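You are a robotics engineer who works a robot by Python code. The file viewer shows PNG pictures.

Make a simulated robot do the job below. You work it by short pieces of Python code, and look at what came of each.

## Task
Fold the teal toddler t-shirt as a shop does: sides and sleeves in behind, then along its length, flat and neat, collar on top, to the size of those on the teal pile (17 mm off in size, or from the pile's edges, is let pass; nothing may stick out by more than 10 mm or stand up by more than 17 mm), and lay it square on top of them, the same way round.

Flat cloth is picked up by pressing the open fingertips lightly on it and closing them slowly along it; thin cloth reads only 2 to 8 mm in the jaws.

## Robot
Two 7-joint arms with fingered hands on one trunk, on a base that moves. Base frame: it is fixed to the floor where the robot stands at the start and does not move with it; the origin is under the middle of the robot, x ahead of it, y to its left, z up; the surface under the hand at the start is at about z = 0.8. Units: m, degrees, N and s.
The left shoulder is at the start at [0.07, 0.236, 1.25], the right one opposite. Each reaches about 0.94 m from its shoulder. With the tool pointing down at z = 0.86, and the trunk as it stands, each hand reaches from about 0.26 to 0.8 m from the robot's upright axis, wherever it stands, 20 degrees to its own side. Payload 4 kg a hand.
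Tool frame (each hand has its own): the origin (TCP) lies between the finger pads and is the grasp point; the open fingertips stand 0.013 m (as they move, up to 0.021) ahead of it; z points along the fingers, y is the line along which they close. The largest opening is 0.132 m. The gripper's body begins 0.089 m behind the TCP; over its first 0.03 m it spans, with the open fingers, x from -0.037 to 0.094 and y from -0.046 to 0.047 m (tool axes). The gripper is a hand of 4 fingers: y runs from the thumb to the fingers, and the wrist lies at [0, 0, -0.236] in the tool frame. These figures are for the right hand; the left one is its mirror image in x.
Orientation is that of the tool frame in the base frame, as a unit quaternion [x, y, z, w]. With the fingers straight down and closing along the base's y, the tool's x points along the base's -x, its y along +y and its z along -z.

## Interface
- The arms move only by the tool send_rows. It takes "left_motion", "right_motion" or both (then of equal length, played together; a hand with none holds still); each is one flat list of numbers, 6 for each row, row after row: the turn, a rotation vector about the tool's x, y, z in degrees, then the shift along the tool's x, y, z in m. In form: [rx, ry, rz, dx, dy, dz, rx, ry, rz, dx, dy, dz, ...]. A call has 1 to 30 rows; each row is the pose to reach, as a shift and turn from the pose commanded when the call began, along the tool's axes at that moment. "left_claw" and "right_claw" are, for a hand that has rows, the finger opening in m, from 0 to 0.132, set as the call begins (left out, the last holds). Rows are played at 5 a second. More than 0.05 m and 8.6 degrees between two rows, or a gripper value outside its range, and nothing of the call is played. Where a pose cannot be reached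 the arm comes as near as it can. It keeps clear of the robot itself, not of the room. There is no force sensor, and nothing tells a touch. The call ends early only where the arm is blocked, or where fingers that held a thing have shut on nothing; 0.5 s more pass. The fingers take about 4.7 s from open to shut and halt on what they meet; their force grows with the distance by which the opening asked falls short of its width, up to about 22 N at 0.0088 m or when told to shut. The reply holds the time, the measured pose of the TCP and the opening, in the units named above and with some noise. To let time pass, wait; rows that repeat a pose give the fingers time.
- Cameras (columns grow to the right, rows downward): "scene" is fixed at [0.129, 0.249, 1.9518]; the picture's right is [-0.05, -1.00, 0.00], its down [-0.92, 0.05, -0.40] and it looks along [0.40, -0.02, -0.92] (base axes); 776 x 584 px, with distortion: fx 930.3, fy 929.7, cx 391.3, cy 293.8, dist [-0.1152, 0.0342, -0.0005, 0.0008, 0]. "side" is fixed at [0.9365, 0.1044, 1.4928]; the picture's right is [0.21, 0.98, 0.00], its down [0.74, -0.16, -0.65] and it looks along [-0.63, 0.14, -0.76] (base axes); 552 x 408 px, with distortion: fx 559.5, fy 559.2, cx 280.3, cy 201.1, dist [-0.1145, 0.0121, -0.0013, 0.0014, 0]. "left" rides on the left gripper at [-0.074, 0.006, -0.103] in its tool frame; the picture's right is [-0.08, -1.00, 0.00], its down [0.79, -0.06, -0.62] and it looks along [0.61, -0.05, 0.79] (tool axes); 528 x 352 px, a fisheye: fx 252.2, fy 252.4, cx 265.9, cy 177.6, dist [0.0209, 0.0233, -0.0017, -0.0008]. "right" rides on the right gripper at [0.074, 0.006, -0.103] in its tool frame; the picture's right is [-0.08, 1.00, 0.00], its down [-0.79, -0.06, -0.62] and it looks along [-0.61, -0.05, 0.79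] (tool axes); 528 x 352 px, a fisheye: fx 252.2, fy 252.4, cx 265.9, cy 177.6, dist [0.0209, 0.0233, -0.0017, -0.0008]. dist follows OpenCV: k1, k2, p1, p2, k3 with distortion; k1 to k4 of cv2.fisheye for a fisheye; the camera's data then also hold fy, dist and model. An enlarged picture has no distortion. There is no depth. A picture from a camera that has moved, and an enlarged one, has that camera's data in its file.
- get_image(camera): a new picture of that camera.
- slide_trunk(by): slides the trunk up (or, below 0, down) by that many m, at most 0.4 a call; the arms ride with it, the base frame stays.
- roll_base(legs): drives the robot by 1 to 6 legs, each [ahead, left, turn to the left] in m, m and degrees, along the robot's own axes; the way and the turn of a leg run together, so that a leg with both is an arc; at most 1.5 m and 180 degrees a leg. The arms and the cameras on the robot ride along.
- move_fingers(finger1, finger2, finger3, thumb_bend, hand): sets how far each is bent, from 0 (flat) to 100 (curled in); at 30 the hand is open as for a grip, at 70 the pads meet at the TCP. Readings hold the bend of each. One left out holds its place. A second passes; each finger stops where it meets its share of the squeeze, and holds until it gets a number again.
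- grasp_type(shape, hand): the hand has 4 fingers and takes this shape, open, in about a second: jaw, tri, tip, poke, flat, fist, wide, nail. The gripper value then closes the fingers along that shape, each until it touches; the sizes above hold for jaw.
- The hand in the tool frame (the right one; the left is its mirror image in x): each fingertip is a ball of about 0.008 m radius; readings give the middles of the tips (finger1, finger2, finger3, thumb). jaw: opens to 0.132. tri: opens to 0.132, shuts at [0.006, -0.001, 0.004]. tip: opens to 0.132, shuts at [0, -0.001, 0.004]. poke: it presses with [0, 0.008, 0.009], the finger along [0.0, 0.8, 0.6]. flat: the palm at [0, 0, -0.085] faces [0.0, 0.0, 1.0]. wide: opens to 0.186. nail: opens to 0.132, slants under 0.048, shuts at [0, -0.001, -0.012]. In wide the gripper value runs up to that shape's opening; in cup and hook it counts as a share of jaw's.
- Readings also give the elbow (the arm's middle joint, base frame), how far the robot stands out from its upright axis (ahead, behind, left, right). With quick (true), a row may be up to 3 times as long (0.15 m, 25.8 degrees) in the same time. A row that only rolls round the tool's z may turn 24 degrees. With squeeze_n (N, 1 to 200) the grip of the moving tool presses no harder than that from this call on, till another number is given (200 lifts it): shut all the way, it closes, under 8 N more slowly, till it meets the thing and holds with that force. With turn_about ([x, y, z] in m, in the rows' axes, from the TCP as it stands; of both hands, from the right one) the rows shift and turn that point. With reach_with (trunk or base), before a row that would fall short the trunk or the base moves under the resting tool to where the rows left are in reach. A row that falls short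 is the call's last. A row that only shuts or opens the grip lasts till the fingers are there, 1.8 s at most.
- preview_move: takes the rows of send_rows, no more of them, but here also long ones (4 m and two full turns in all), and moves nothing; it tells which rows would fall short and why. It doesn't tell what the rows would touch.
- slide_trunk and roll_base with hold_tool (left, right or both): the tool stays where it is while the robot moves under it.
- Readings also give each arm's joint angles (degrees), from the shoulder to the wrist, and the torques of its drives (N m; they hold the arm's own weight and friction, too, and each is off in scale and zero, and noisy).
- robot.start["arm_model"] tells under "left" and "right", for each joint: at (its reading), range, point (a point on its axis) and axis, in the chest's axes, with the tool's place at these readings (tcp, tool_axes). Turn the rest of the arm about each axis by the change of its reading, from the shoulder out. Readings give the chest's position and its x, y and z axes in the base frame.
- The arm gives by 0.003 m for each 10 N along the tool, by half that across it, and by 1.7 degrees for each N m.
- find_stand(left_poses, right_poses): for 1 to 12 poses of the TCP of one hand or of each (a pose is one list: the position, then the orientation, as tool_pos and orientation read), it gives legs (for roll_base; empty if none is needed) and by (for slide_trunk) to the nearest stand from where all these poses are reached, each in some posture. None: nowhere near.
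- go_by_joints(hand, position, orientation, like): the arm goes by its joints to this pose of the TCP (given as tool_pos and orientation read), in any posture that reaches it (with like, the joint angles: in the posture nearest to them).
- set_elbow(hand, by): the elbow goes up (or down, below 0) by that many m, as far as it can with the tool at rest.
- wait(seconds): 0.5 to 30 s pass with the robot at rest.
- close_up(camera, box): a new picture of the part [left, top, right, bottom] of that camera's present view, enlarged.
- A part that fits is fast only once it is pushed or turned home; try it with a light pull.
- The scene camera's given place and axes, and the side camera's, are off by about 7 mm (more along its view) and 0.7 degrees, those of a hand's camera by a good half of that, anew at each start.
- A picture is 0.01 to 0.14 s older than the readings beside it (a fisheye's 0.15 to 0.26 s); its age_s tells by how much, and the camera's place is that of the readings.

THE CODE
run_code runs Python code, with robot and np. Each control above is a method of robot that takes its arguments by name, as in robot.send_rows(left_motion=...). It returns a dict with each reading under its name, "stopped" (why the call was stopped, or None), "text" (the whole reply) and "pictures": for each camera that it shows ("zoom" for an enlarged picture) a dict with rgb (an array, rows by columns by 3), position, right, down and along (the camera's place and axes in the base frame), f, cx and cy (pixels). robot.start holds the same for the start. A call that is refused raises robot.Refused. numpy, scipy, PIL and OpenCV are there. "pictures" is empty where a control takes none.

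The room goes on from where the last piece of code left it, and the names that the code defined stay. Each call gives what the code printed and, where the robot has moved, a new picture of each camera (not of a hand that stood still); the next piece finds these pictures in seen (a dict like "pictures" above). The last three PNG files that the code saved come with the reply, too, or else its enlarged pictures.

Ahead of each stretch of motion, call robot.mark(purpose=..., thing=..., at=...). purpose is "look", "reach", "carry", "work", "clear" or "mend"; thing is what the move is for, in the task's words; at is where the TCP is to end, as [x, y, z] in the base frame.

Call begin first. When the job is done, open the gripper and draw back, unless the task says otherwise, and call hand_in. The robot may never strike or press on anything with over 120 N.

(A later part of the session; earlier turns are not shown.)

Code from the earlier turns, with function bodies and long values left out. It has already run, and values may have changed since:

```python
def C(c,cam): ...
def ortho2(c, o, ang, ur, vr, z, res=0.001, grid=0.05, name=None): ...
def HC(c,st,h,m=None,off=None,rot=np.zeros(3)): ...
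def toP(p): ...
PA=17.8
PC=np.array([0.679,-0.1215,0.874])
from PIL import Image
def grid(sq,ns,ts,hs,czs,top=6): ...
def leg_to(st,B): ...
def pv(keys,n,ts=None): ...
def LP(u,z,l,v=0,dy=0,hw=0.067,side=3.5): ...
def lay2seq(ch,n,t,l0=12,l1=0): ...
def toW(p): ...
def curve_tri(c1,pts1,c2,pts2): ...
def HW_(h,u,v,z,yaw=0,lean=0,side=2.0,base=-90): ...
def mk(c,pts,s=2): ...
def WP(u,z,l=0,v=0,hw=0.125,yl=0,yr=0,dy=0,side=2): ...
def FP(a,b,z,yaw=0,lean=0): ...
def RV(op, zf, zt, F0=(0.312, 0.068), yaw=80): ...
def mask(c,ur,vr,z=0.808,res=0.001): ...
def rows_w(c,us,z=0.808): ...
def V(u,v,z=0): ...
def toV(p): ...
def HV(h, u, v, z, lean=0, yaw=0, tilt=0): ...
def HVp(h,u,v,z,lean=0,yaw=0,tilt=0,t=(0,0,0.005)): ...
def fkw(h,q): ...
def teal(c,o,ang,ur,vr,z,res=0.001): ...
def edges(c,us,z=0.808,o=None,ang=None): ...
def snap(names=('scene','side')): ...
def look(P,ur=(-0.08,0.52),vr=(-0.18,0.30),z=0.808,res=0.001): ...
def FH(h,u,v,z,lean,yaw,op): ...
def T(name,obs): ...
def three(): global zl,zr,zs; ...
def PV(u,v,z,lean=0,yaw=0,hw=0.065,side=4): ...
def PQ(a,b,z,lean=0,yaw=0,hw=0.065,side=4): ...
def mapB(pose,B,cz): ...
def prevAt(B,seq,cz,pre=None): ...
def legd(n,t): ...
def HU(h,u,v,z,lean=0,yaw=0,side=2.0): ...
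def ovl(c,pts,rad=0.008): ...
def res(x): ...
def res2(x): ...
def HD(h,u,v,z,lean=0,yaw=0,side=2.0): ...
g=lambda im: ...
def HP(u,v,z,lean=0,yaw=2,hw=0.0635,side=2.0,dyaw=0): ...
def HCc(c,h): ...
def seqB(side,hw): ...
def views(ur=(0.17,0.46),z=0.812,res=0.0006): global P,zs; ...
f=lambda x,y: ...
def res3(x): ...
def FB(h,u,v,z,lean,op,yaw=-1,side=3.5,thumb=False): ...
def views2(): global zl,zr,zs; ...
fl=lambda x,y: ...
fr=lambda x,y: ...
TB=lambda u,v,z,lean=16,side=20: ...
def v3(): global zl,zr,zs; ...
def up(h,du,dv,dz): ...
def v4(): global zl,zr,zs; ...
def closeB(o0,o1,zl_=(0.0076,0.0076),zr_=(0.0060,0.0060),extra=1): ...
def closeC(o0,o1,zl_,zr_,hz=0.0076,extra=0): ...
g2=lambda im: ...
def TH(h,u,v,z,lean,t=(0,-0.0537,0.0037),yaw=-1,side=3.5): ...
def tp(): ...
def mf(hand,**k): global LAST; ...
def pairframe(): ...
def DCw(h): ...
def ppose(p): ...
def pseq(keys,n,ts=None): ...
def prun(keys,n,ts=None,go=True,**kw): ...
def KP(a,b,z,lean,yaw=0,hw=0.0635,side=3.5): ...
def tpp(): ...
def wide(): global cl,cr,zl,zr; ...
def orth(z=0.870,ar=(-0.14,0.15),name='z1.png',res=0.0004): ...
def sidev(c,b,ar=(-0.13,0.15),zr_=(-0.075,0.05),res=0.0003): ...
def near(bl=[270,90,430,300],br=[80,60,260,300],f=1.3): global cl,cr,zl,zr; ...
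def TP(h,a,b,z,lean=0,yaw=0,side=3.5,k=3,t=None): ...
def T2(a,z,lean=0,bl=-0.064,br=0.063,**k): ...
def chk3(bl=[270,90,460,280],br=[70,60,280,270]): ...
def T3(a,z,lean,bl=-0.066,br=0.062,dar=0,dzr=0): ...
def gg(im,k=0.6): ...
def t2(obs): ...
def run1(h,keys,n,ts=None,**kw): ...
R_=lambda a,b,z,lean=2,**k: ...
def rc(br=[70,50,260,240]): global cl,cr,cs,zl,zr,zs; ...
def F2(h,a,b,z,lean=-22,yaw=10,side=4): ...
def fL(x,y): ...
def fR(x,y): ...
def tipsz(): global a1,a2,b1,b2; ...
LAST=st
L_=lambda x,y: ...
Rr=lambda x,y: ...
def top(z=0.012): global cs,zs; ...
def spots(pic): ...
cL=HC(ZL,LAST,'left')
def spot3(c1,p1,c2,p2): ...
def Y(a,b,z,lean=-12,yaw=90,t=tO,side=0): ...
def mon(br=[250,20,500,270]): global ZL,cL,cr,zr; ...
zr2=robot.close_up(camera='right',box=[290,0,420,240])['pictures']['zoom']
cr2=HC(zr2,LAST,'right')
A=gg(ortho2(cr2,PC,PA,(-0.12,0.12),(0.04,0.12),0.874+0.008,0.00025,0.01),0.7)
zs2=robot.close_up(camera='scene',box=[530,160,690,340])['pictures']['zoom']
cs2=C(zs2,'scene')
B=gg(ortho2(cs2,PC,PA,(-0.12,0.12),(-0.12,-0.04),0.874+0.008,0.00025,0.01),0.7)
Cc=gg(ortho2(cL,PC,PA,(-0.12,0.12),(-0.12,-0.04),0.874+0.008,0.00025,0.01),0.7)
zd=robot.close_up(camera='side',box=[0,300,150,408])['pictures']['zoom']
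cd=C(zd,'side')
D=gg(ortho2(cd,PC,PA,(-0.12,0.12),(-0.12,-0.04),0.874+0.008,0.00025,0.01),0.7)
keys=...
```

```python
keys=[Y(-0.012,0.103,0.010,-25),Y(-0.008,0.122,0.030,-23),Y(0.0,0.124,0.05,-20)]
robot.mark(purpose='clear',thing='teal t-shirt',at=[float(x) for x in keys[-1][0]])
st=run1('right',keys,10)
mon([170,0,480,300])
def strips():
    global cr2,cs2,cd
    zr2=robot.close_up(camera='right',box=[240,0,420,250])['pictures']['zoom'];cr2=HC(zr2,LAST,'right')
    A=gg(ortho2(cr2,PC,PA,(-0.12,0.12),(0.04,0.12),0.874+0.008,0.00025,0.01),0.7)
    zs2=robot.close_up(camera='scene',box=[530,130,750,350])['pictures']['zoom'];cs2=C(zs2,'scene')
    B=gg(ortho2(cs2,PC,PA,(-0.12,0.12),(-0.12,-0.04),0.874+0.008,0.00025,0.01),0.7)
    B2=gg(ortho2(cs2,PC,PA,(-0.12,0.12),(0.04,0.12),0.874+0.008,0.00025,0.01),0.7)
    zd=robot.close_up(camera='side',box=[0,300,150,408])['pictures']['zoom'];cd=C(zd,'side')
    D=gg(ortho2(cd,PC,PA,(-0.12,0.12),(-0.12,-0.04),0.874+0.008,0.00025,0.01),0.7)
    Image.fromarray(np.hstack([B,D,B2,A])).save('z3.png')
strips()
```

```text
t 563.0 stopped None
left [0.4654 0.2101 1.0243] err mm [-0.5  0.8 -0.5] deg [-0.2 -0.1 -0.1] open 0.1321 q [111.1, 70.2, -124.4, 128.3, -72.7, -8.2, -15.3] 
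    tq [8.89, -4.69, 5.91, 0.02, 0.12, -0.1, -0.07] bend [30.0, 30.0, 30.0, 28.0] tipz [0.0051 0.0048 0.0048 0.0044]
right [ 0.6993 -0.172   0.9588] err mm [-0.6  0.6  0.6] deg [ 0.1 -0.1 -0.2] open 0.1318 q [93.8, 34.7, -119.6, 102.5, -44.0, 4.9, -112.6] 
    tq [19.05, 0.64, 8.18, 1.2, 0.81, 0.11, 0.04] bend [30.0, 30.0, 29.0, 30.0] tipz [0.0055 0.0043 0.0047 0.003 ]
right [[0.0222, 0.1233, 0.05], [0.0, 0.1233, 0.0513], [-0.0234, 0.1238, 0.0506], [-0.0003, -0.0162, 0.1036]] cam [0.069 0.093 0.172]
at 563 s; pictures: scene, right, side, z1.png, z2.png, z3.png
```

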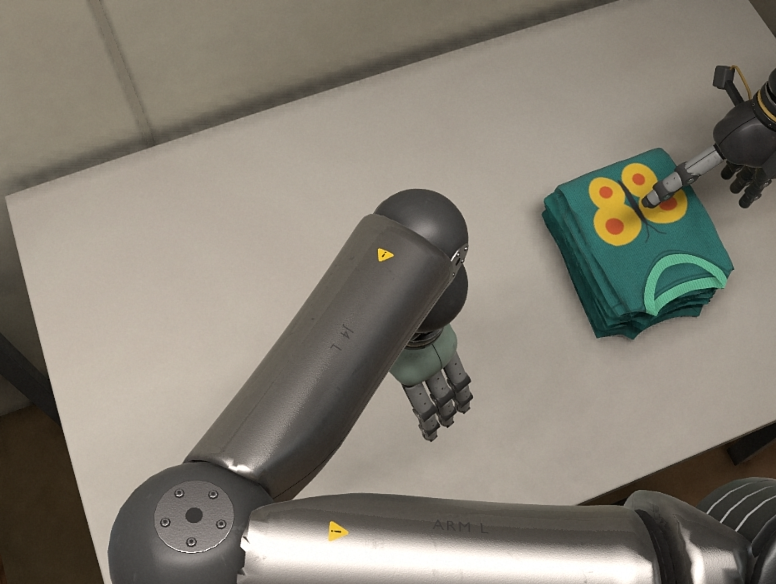

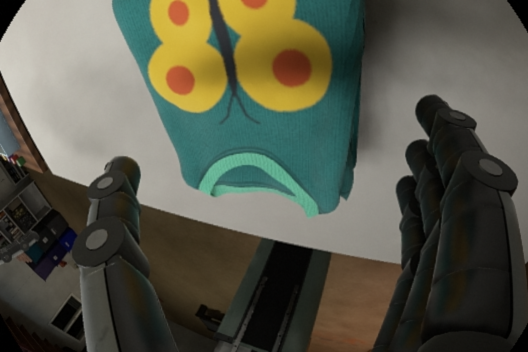

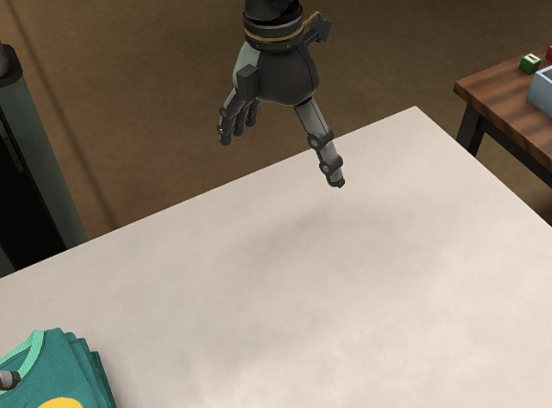

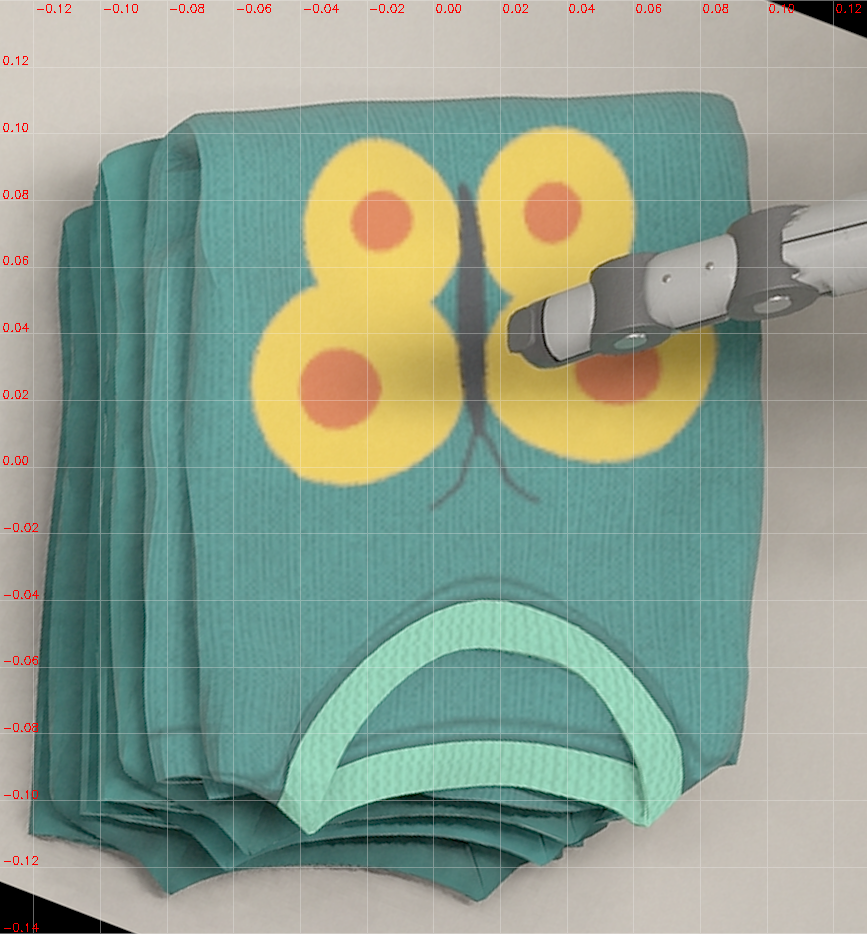

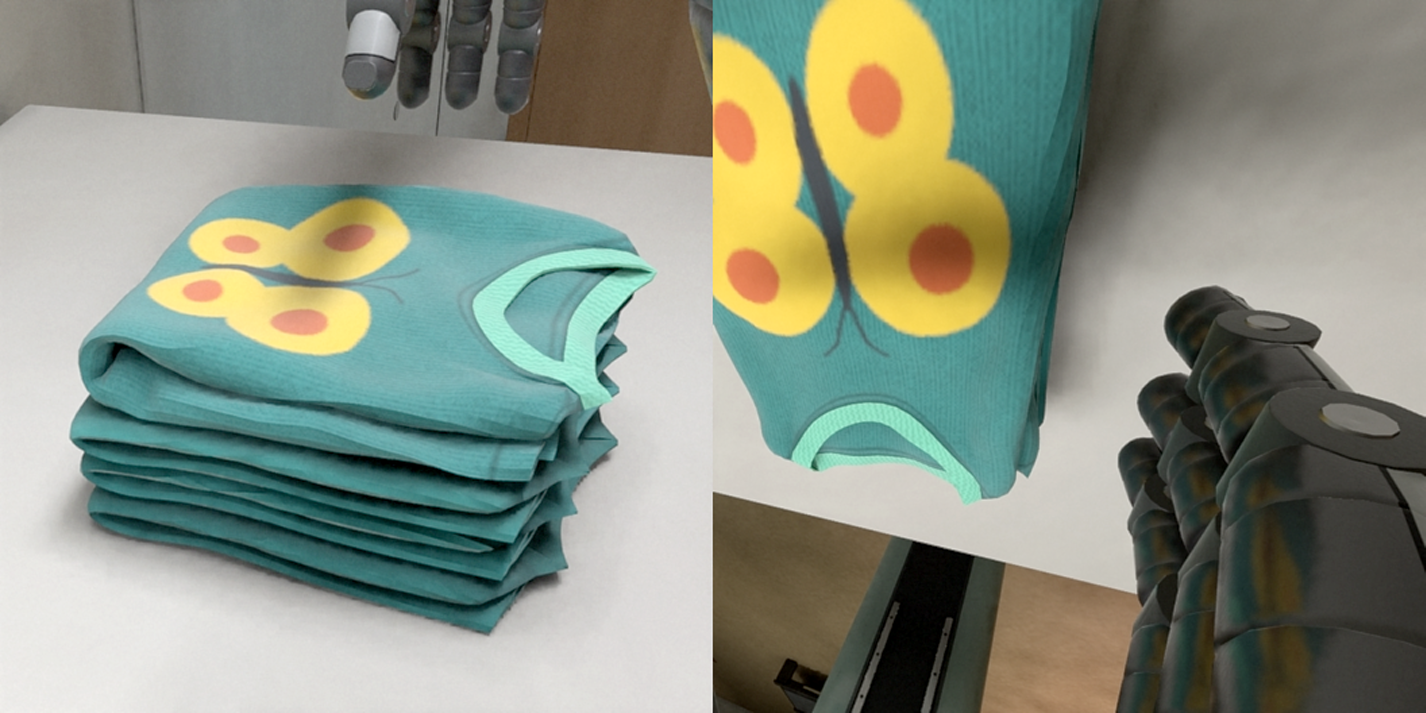

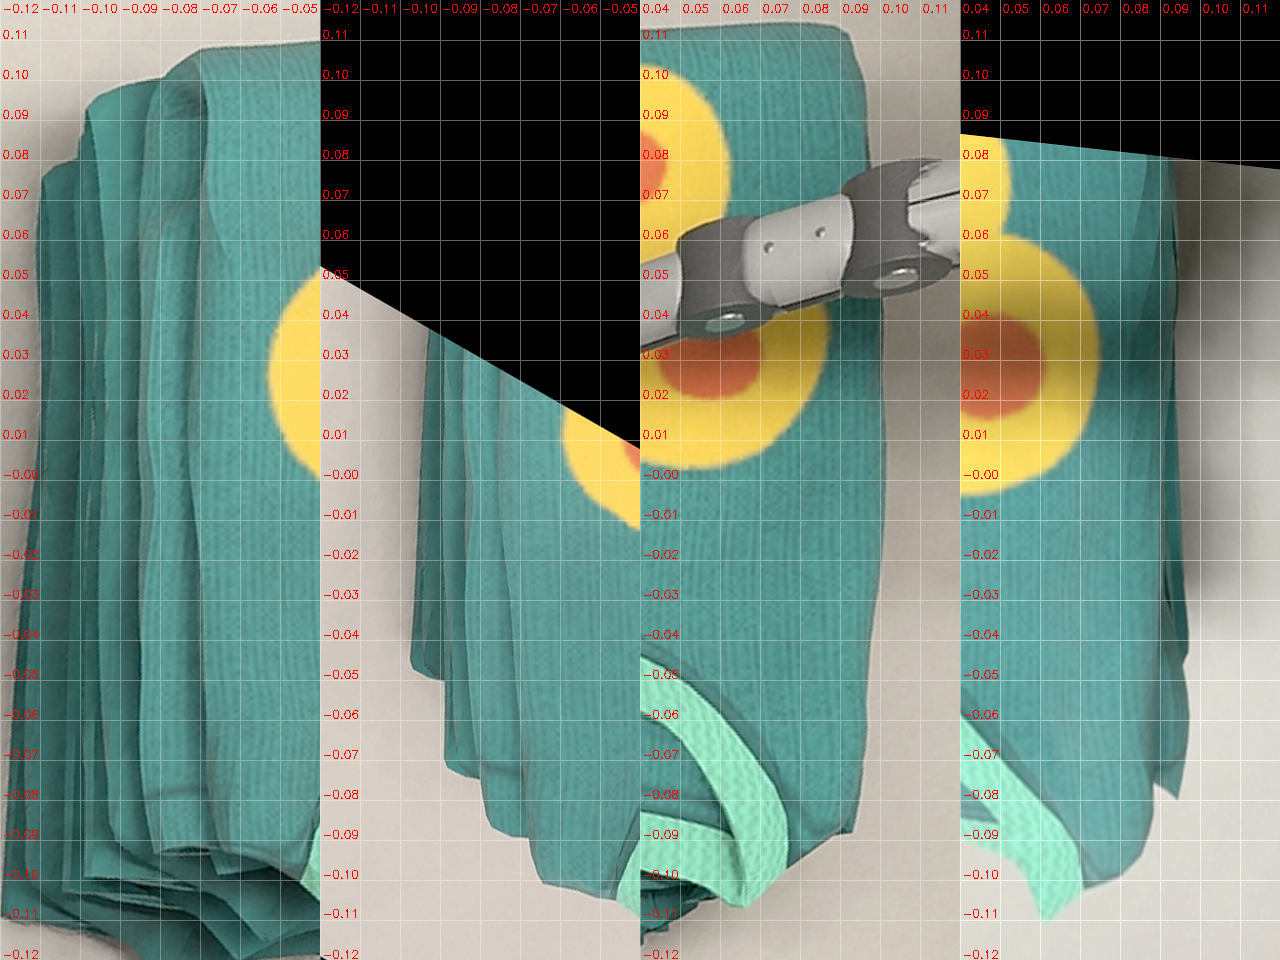

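```python
keys=[Y(-0.050,0.120,0.015,-24),Y(-0.061,0.113,-0.002,-25),Y(-0.061,0.100,-0.002,-25),Y(-0.061,0.093,0.002,-25),Y(-0.061,0.086,0.004,-25)]
robot.mark(purpose='work',thing='teal t-shirt, squaring the right edge',at=[float(x) for x in keys[-1][0]])
st=run1('right',keys,17,ts=[0,0.33,0.5,0.7,0.84,1])
keys=[Y(-0.061,0.103,0.010,-25),Y(-0.045,0.118,0.034,-23),Y(-0.015,0.118,0.055,-20)]
robot.mark(purpose='clear',thing='teal t-shirt',at=[float(x) for x in keys[-1][0]])
st=run1('right',keys,10)
mon([170,0,480,300]);strips()
```

```text
t 566.7 stopped None
left [0.4653 0.2102 1.0243] err mm [-0.6  0.9 -0.5] deg [-0.2 -0.1  0. ] open 0.1321 q [111.1, 70.2, -124.4, 128.2, -72.7, -8.2, -15.3] 
    tq [8.85, -4.99, 5.89, -0.01, 0.13, -0.11, -0.08] bend [30.0, 30.0, 30.0, 28.0] tipz [0.0051 0.0048 0.0048 0.0044]
right [ 0.6307 -0.1568  0.9184] err mm [-0.4  1.   0.4] deg [ 0.  -0.  -0.1] open 0.1318 q [86.7, 35.5, -120.7, 108.9, -35.9, -4.0, -112.1] 
    tq [17.25, 0.89, 7.83, 2.62, 1.03, 0.16, 0.01] bend [30.0, 30.0, 29.0, 30.0] tipz [0.0055 0.0043 0.0047 0.003 ]
t 569.1 stopped None
left [0.4654 0.2104 1.0241] err mm [-0.5  1.1 -0.7] deg [-0.2 -0.1  0. ] open 0.1321 q [111.1, 70.2, -124.4, 128.3, -72.7, -8.2, -15.3] 
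    tq [9.03, -4.6, 5.97, 0.13, 0.14, -0.09, -0.08] bend [30.0, 30.0, 30.0, 28.0] tipz [0.0051 0.0048 0.0048 0.0044]
right [ 0.6833 -0.1704  0.9638] err mm [-0.5  1.1  0.6] deg [-0.1  0.3 -0.1] open 0.1318 q [94.0, 35.1, -118.9, 105.5, -44.7, 3.5, -110.7] 
    tq [18.65, 1.32, 8.09, 1.57, 0.92, 0.15, -0.03] bend [30.0, 30.0, 29.0, 30.0] tipz [0.0055 0.0043 0.0047 0.003 ]
right [[0.0074, 0.1169, 0.055], [-0.0148, 0.1169, 0.0563], [-0.0382, 0.1175, 0.0558], [-0.015, -0.0227, 0.1085]] cam [0.054 0.087 0.176]
at 569 s; pictures: scene, right, side, z1.png, z2.png, z3.png
```

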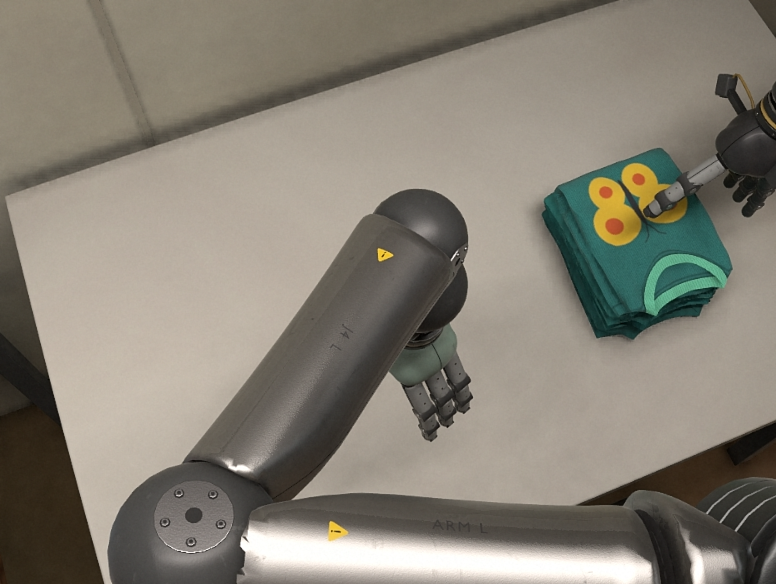

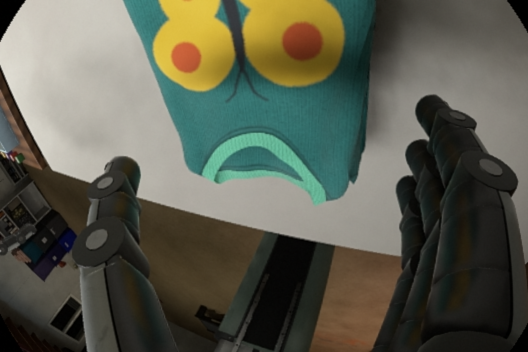

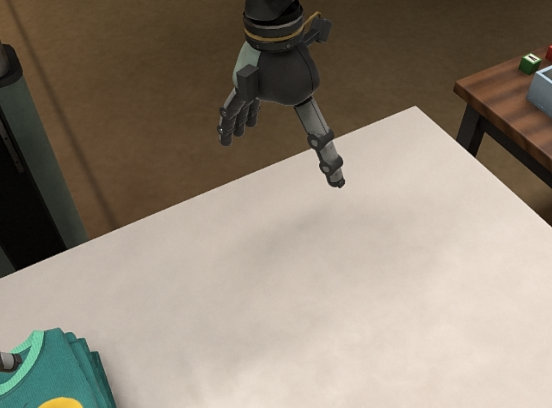

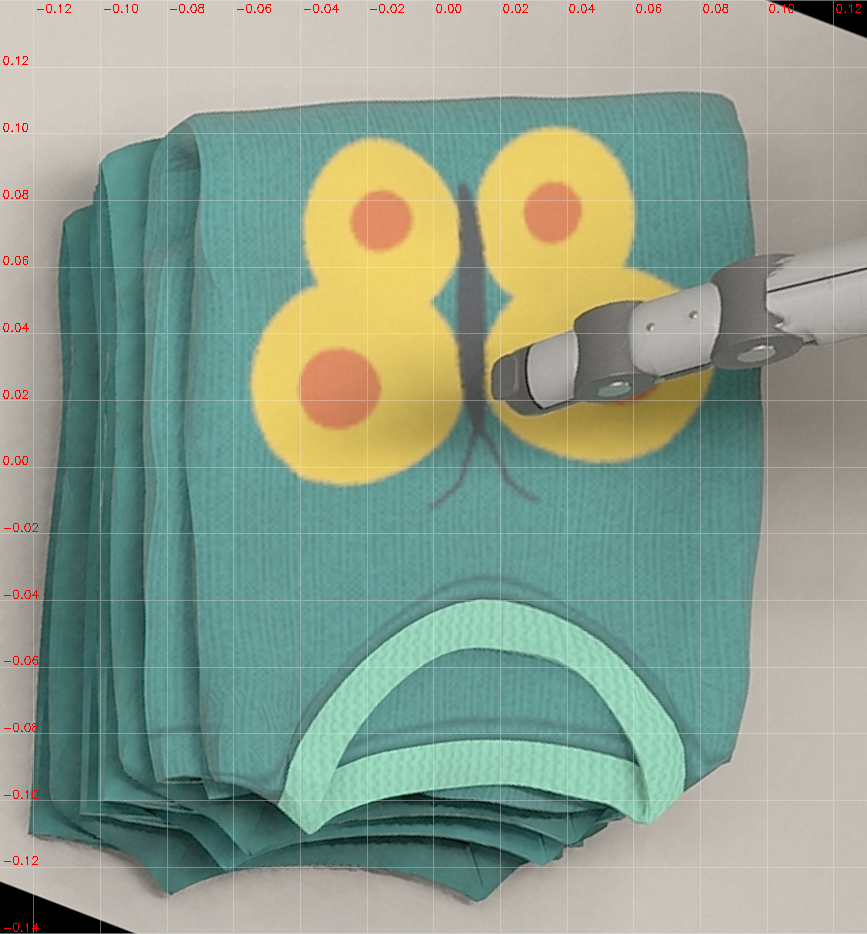

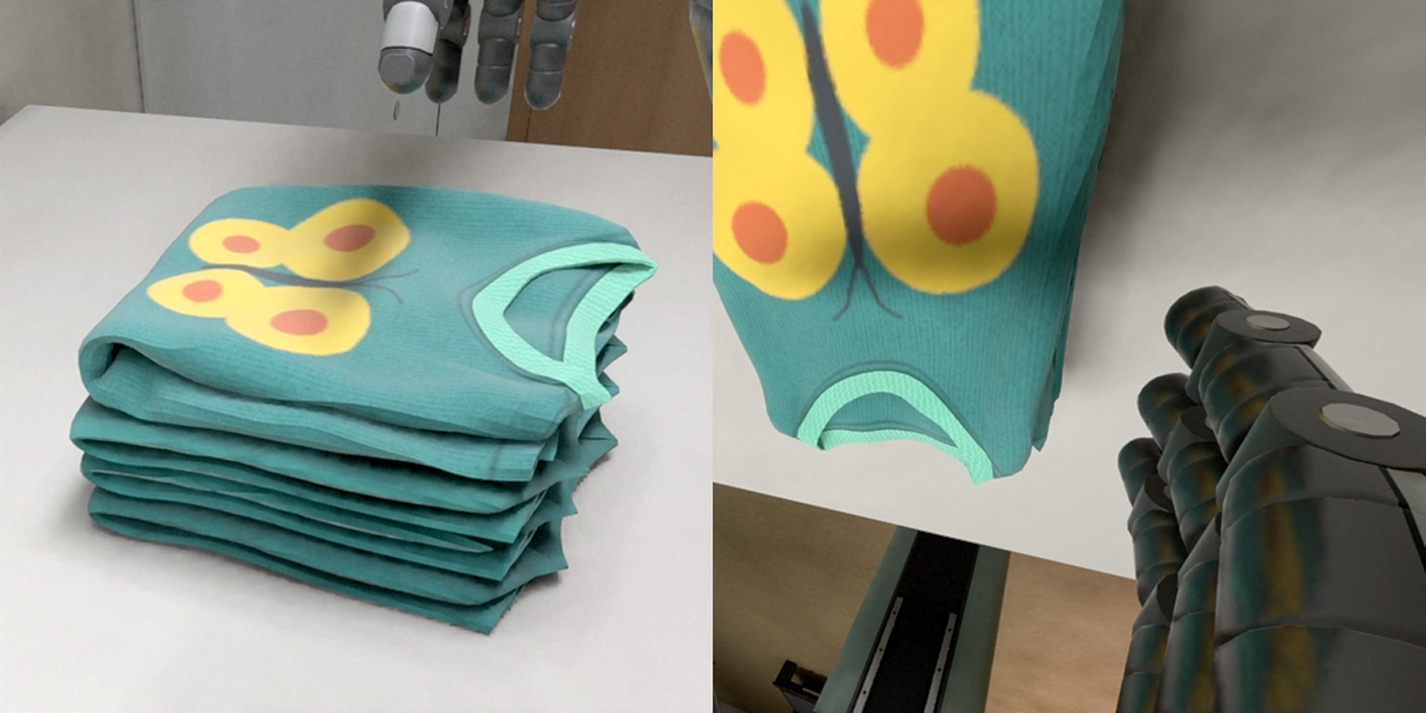

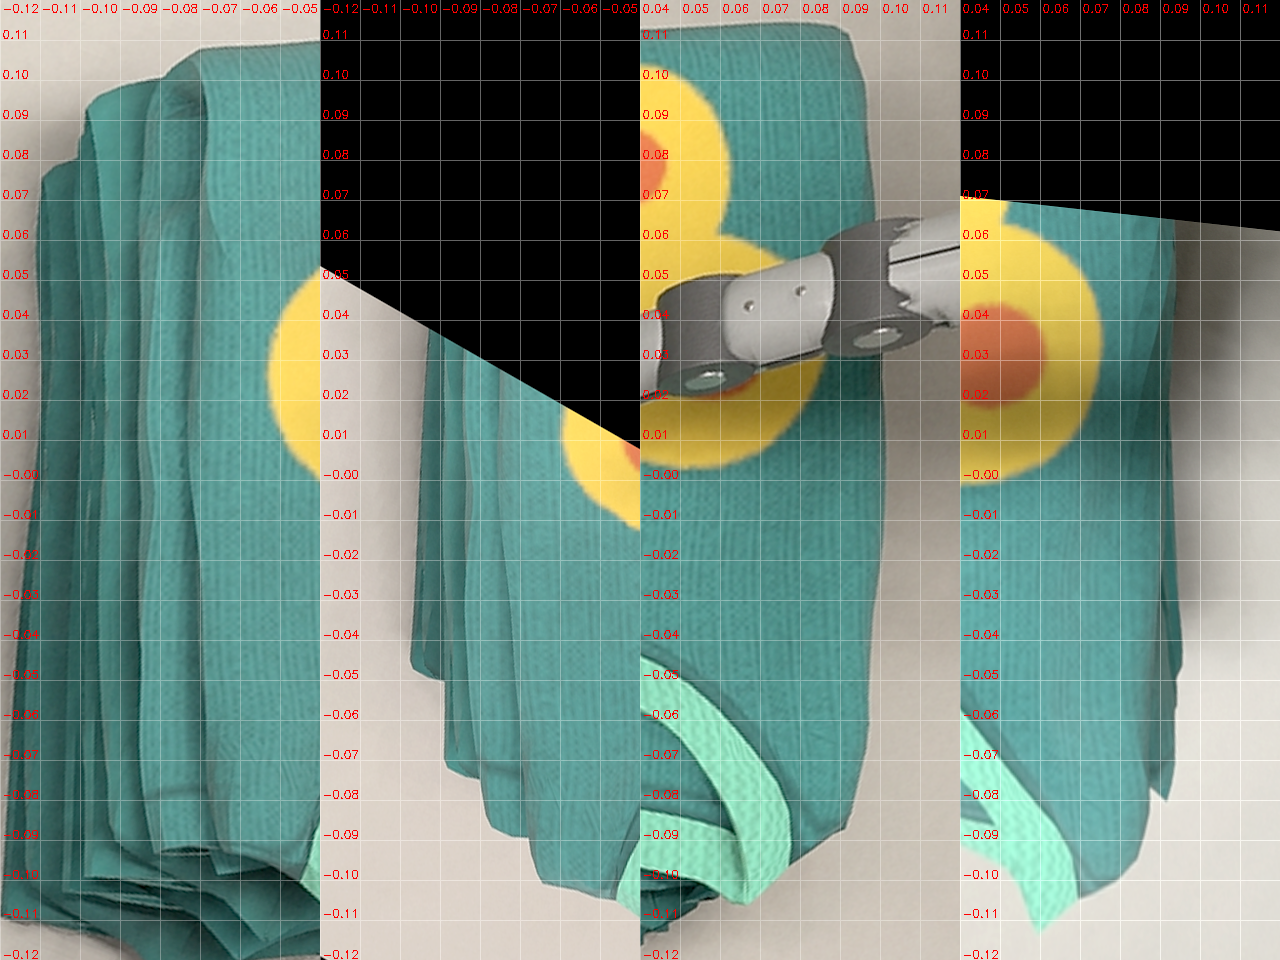

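```python
def Z(a,b,z,lean=3.3,yaw=90): return TP('right',a,b,z,lean,yaw=yaw,side=0,t=(0,0,0.0045))
keys=[Z(-0.020,0.028,0.062,-3),Z(-0.024,0.017,0.036),Z(-0.024,0.012,0.018),Z(-0.024,0.009,0.0135),Z(-0.024,0.005,0.013)]
robot.mark(purpose='work',thing='teal t-shirt, centring and flattening the top',at=[float(x) for x in keys[-1][0]])
st=run1('right',keys,17,ts=[0,0.3,0.55,0.73,0.86,1],rc=0.105)
def strips2():
    global cr2,cd
    zr2=robot.close_up(camera='right',box=[100,0,430,250])['pictures']['zoom'];cr2=HC(zr2,LAST,'right')
    A=gg(ortho2(cr2,PC,PA,(-0.12,0.08),(-0.11,0.11),0.874+0.012,0.00025,0.01),0.7)
    zd=robot.close_up(camera='side',box=[0,300,150,408])['pictures']['zoom'];cd=C(zd,'side')
    D=gg(ortho2(cd,PC,PA,(-0.12,0.08),(-0.12,-0.04),0.874+0.008,0.00025,0.01),0.7)
    Image.fromarray(np.hstack([D,A[:D.shape[0]]])).save('z3.png')
mon([100,0,430,300]);strips2()
```

```text
t 572.8 stopped None
left [0.4652 0.2104 1.0242] err mm [-0.7  1.1 -0.6] deg [-0.2 -0.1  0. ] open 0.1321 q [111.0, 70.1, -124.4, 128.3, -72.6, -8.3, -15.2] 
    tq [8.79, -5.45, 5.9, -0.04, 0.13, -0.09, -0.08] bend [30.0, 30.0, 30.0, 28.0] tipz [0.0051 0.0048 0.0048 0.0044]
right [ 0.6605 -0.13    0.8959] err mm [-0.9  0.9  0.2] deg [-0.2  0.2 -0.2] open 0.1026 q [90.0, 6.0, -123.5, 88.7, -59.9, 0.4, -96.4] 
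    tq [19.89, 0.56, 7.21, 0.75, 0.2, -0.01, 0.05] bend [38.0, 38.0, 38.0, 39.0] tipz [0.0048 0.005  0.0049 0.0036]
right [[-0.0014, 0.065, 0.0165], [-0.025, 0.0633, 0.0163], [-0.0484, 0.0647, 0.0166], [-0.025, -0.0589, 0.0104]] cam [0.045 0.002 0.116]
at 573 s; pictures: scene, right, side, z1.png, z2.png, z3.png
```

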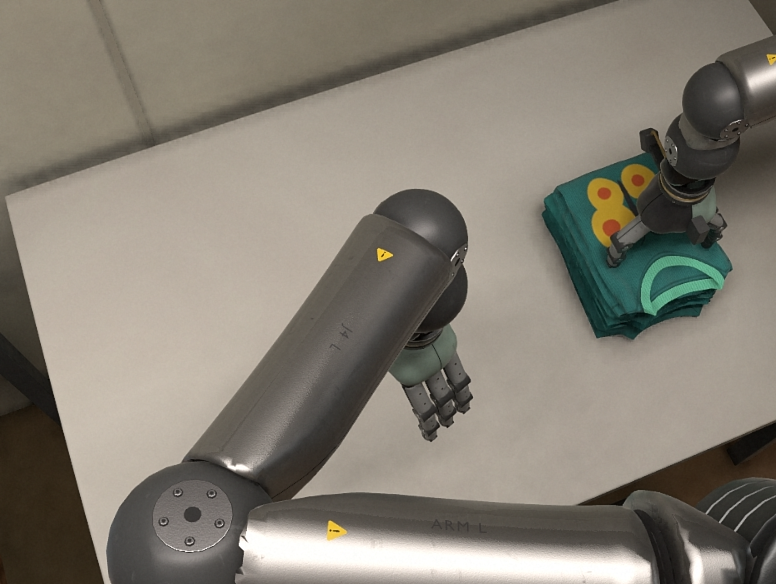

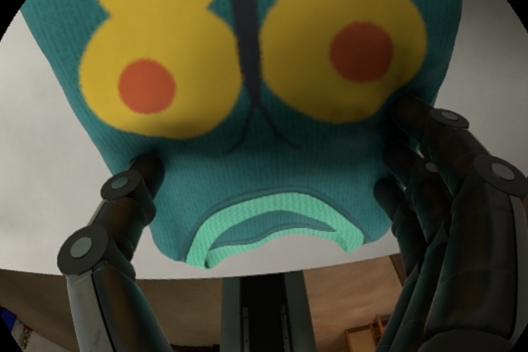

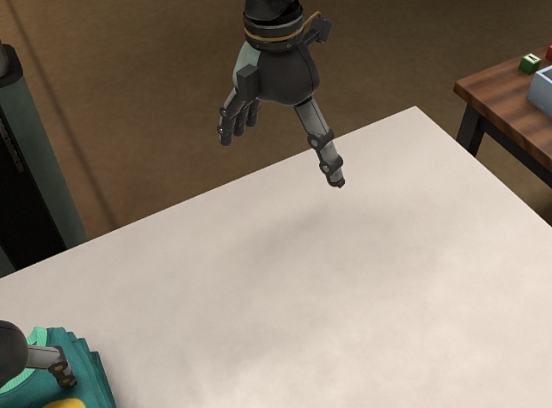

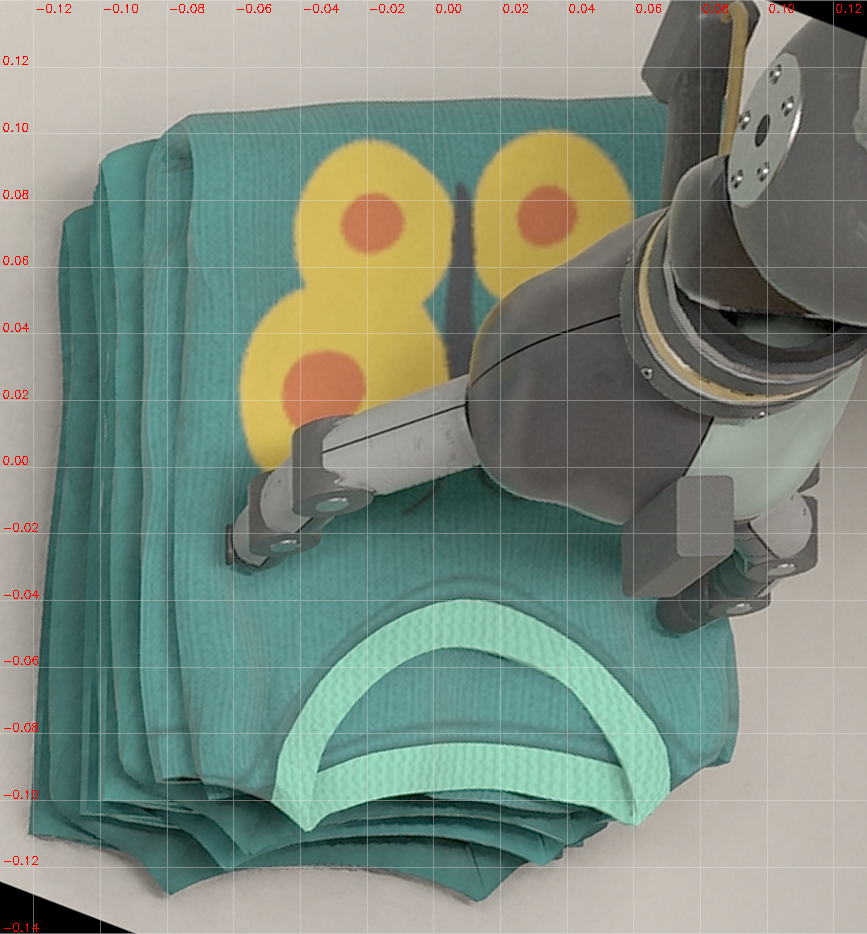

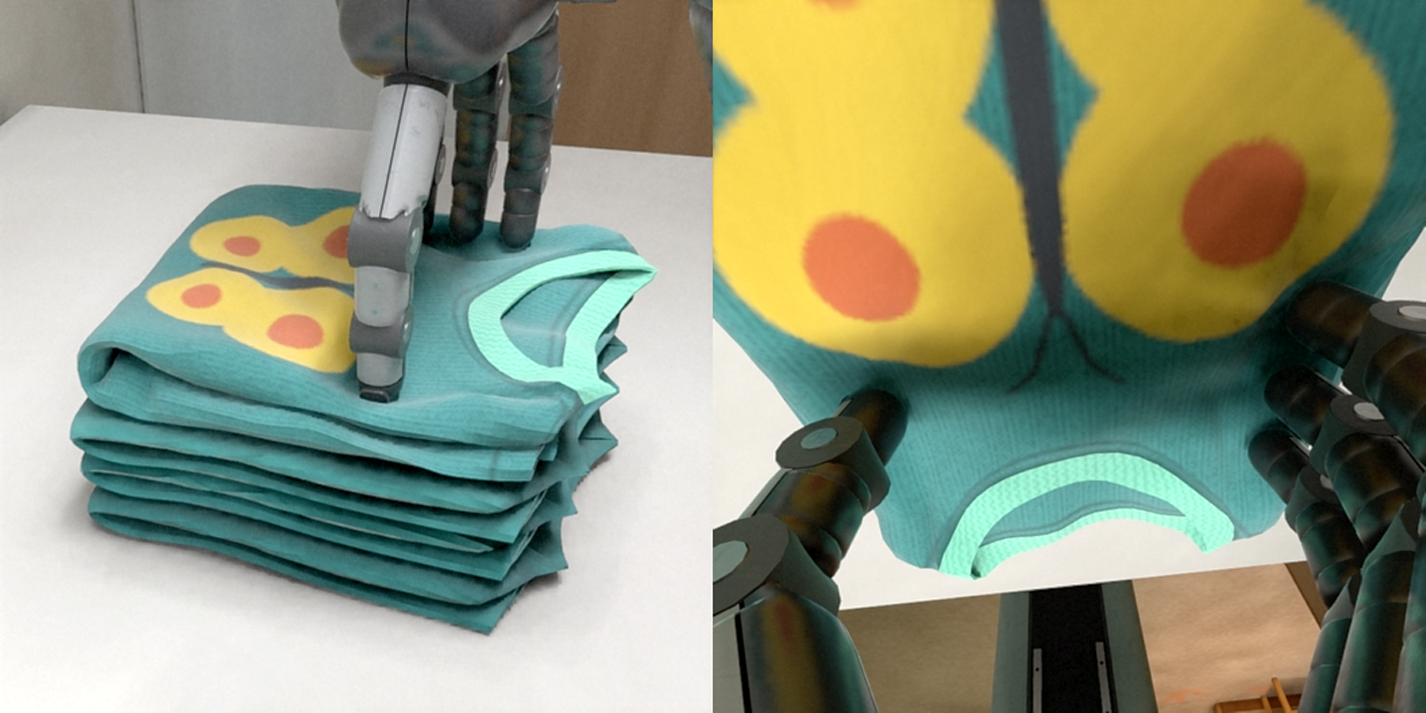

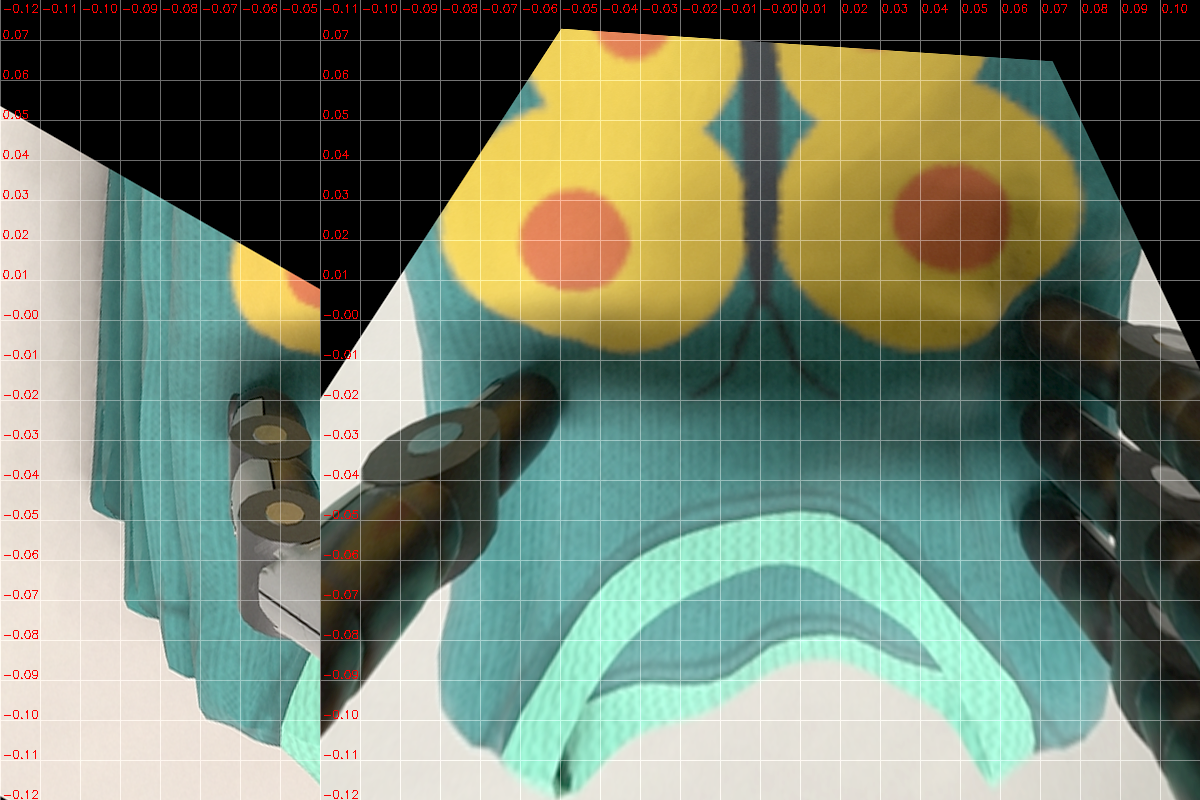

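```python
keys=[Z(-0.024,0.0035,0.0135),Z(-0.022,0.0035,0.034),Z(0.02,0.004,0.062,2),Z(0.080,0.005,0.060,0)]
robot.mark(purpose='reach',thing='teal t-shirt, fold end',at=[float(x) for x in keys[-1][0]])
st=run1('right',keys,14,ts=[0,0.15,0.38,0.65,1])
mon([100,0,430,300]);strips2()
```

```text
t 576.2 stopped None
left [0.4653 0.2104 1.0242] err mm [-0.6  1.1 -0.6] deg [-0.2 -0.1 -0.1] open 0.1321 q [111.0, 70.1, -124.4, 128.4, -72.6, -8.3, -15.2] 
    tq [8.94, -4.99, 5.89, 0.11, 0.11, -0.06, -0.06] bend [30.0, 30.0, 30.0, 28.0] tipz [0.0051 0.0048 0.0048 0.0044]
right [ 0.76   -0.0985  0.9427] err mm [-0.5  0.9  0. ] deg [-0.2  0.1  0. ] open 0.1026 q [93.4, 4.0, -123.1, 70.1, -59.7, 13.7, -110.6] 
    tq [22.06, 1.54, 6.42, -1.43, 0.38, 0.0, -0.02] bend [38.0, 38.0, 38.0, 39.0] tipz [0.0048 0.005  0.0049 0.0036]
right [[0.1033, 0.0652, 0.0599], [0.0797, 0.0635, 0.0597], [0.0563, 0.065, 0.0599], [0.0791, -0.0588, 0.0607]] cam [0.15  0.008 0.163]
at 576 s; pictures: scene, right, side, z1.png, z2.png, z3.png
```

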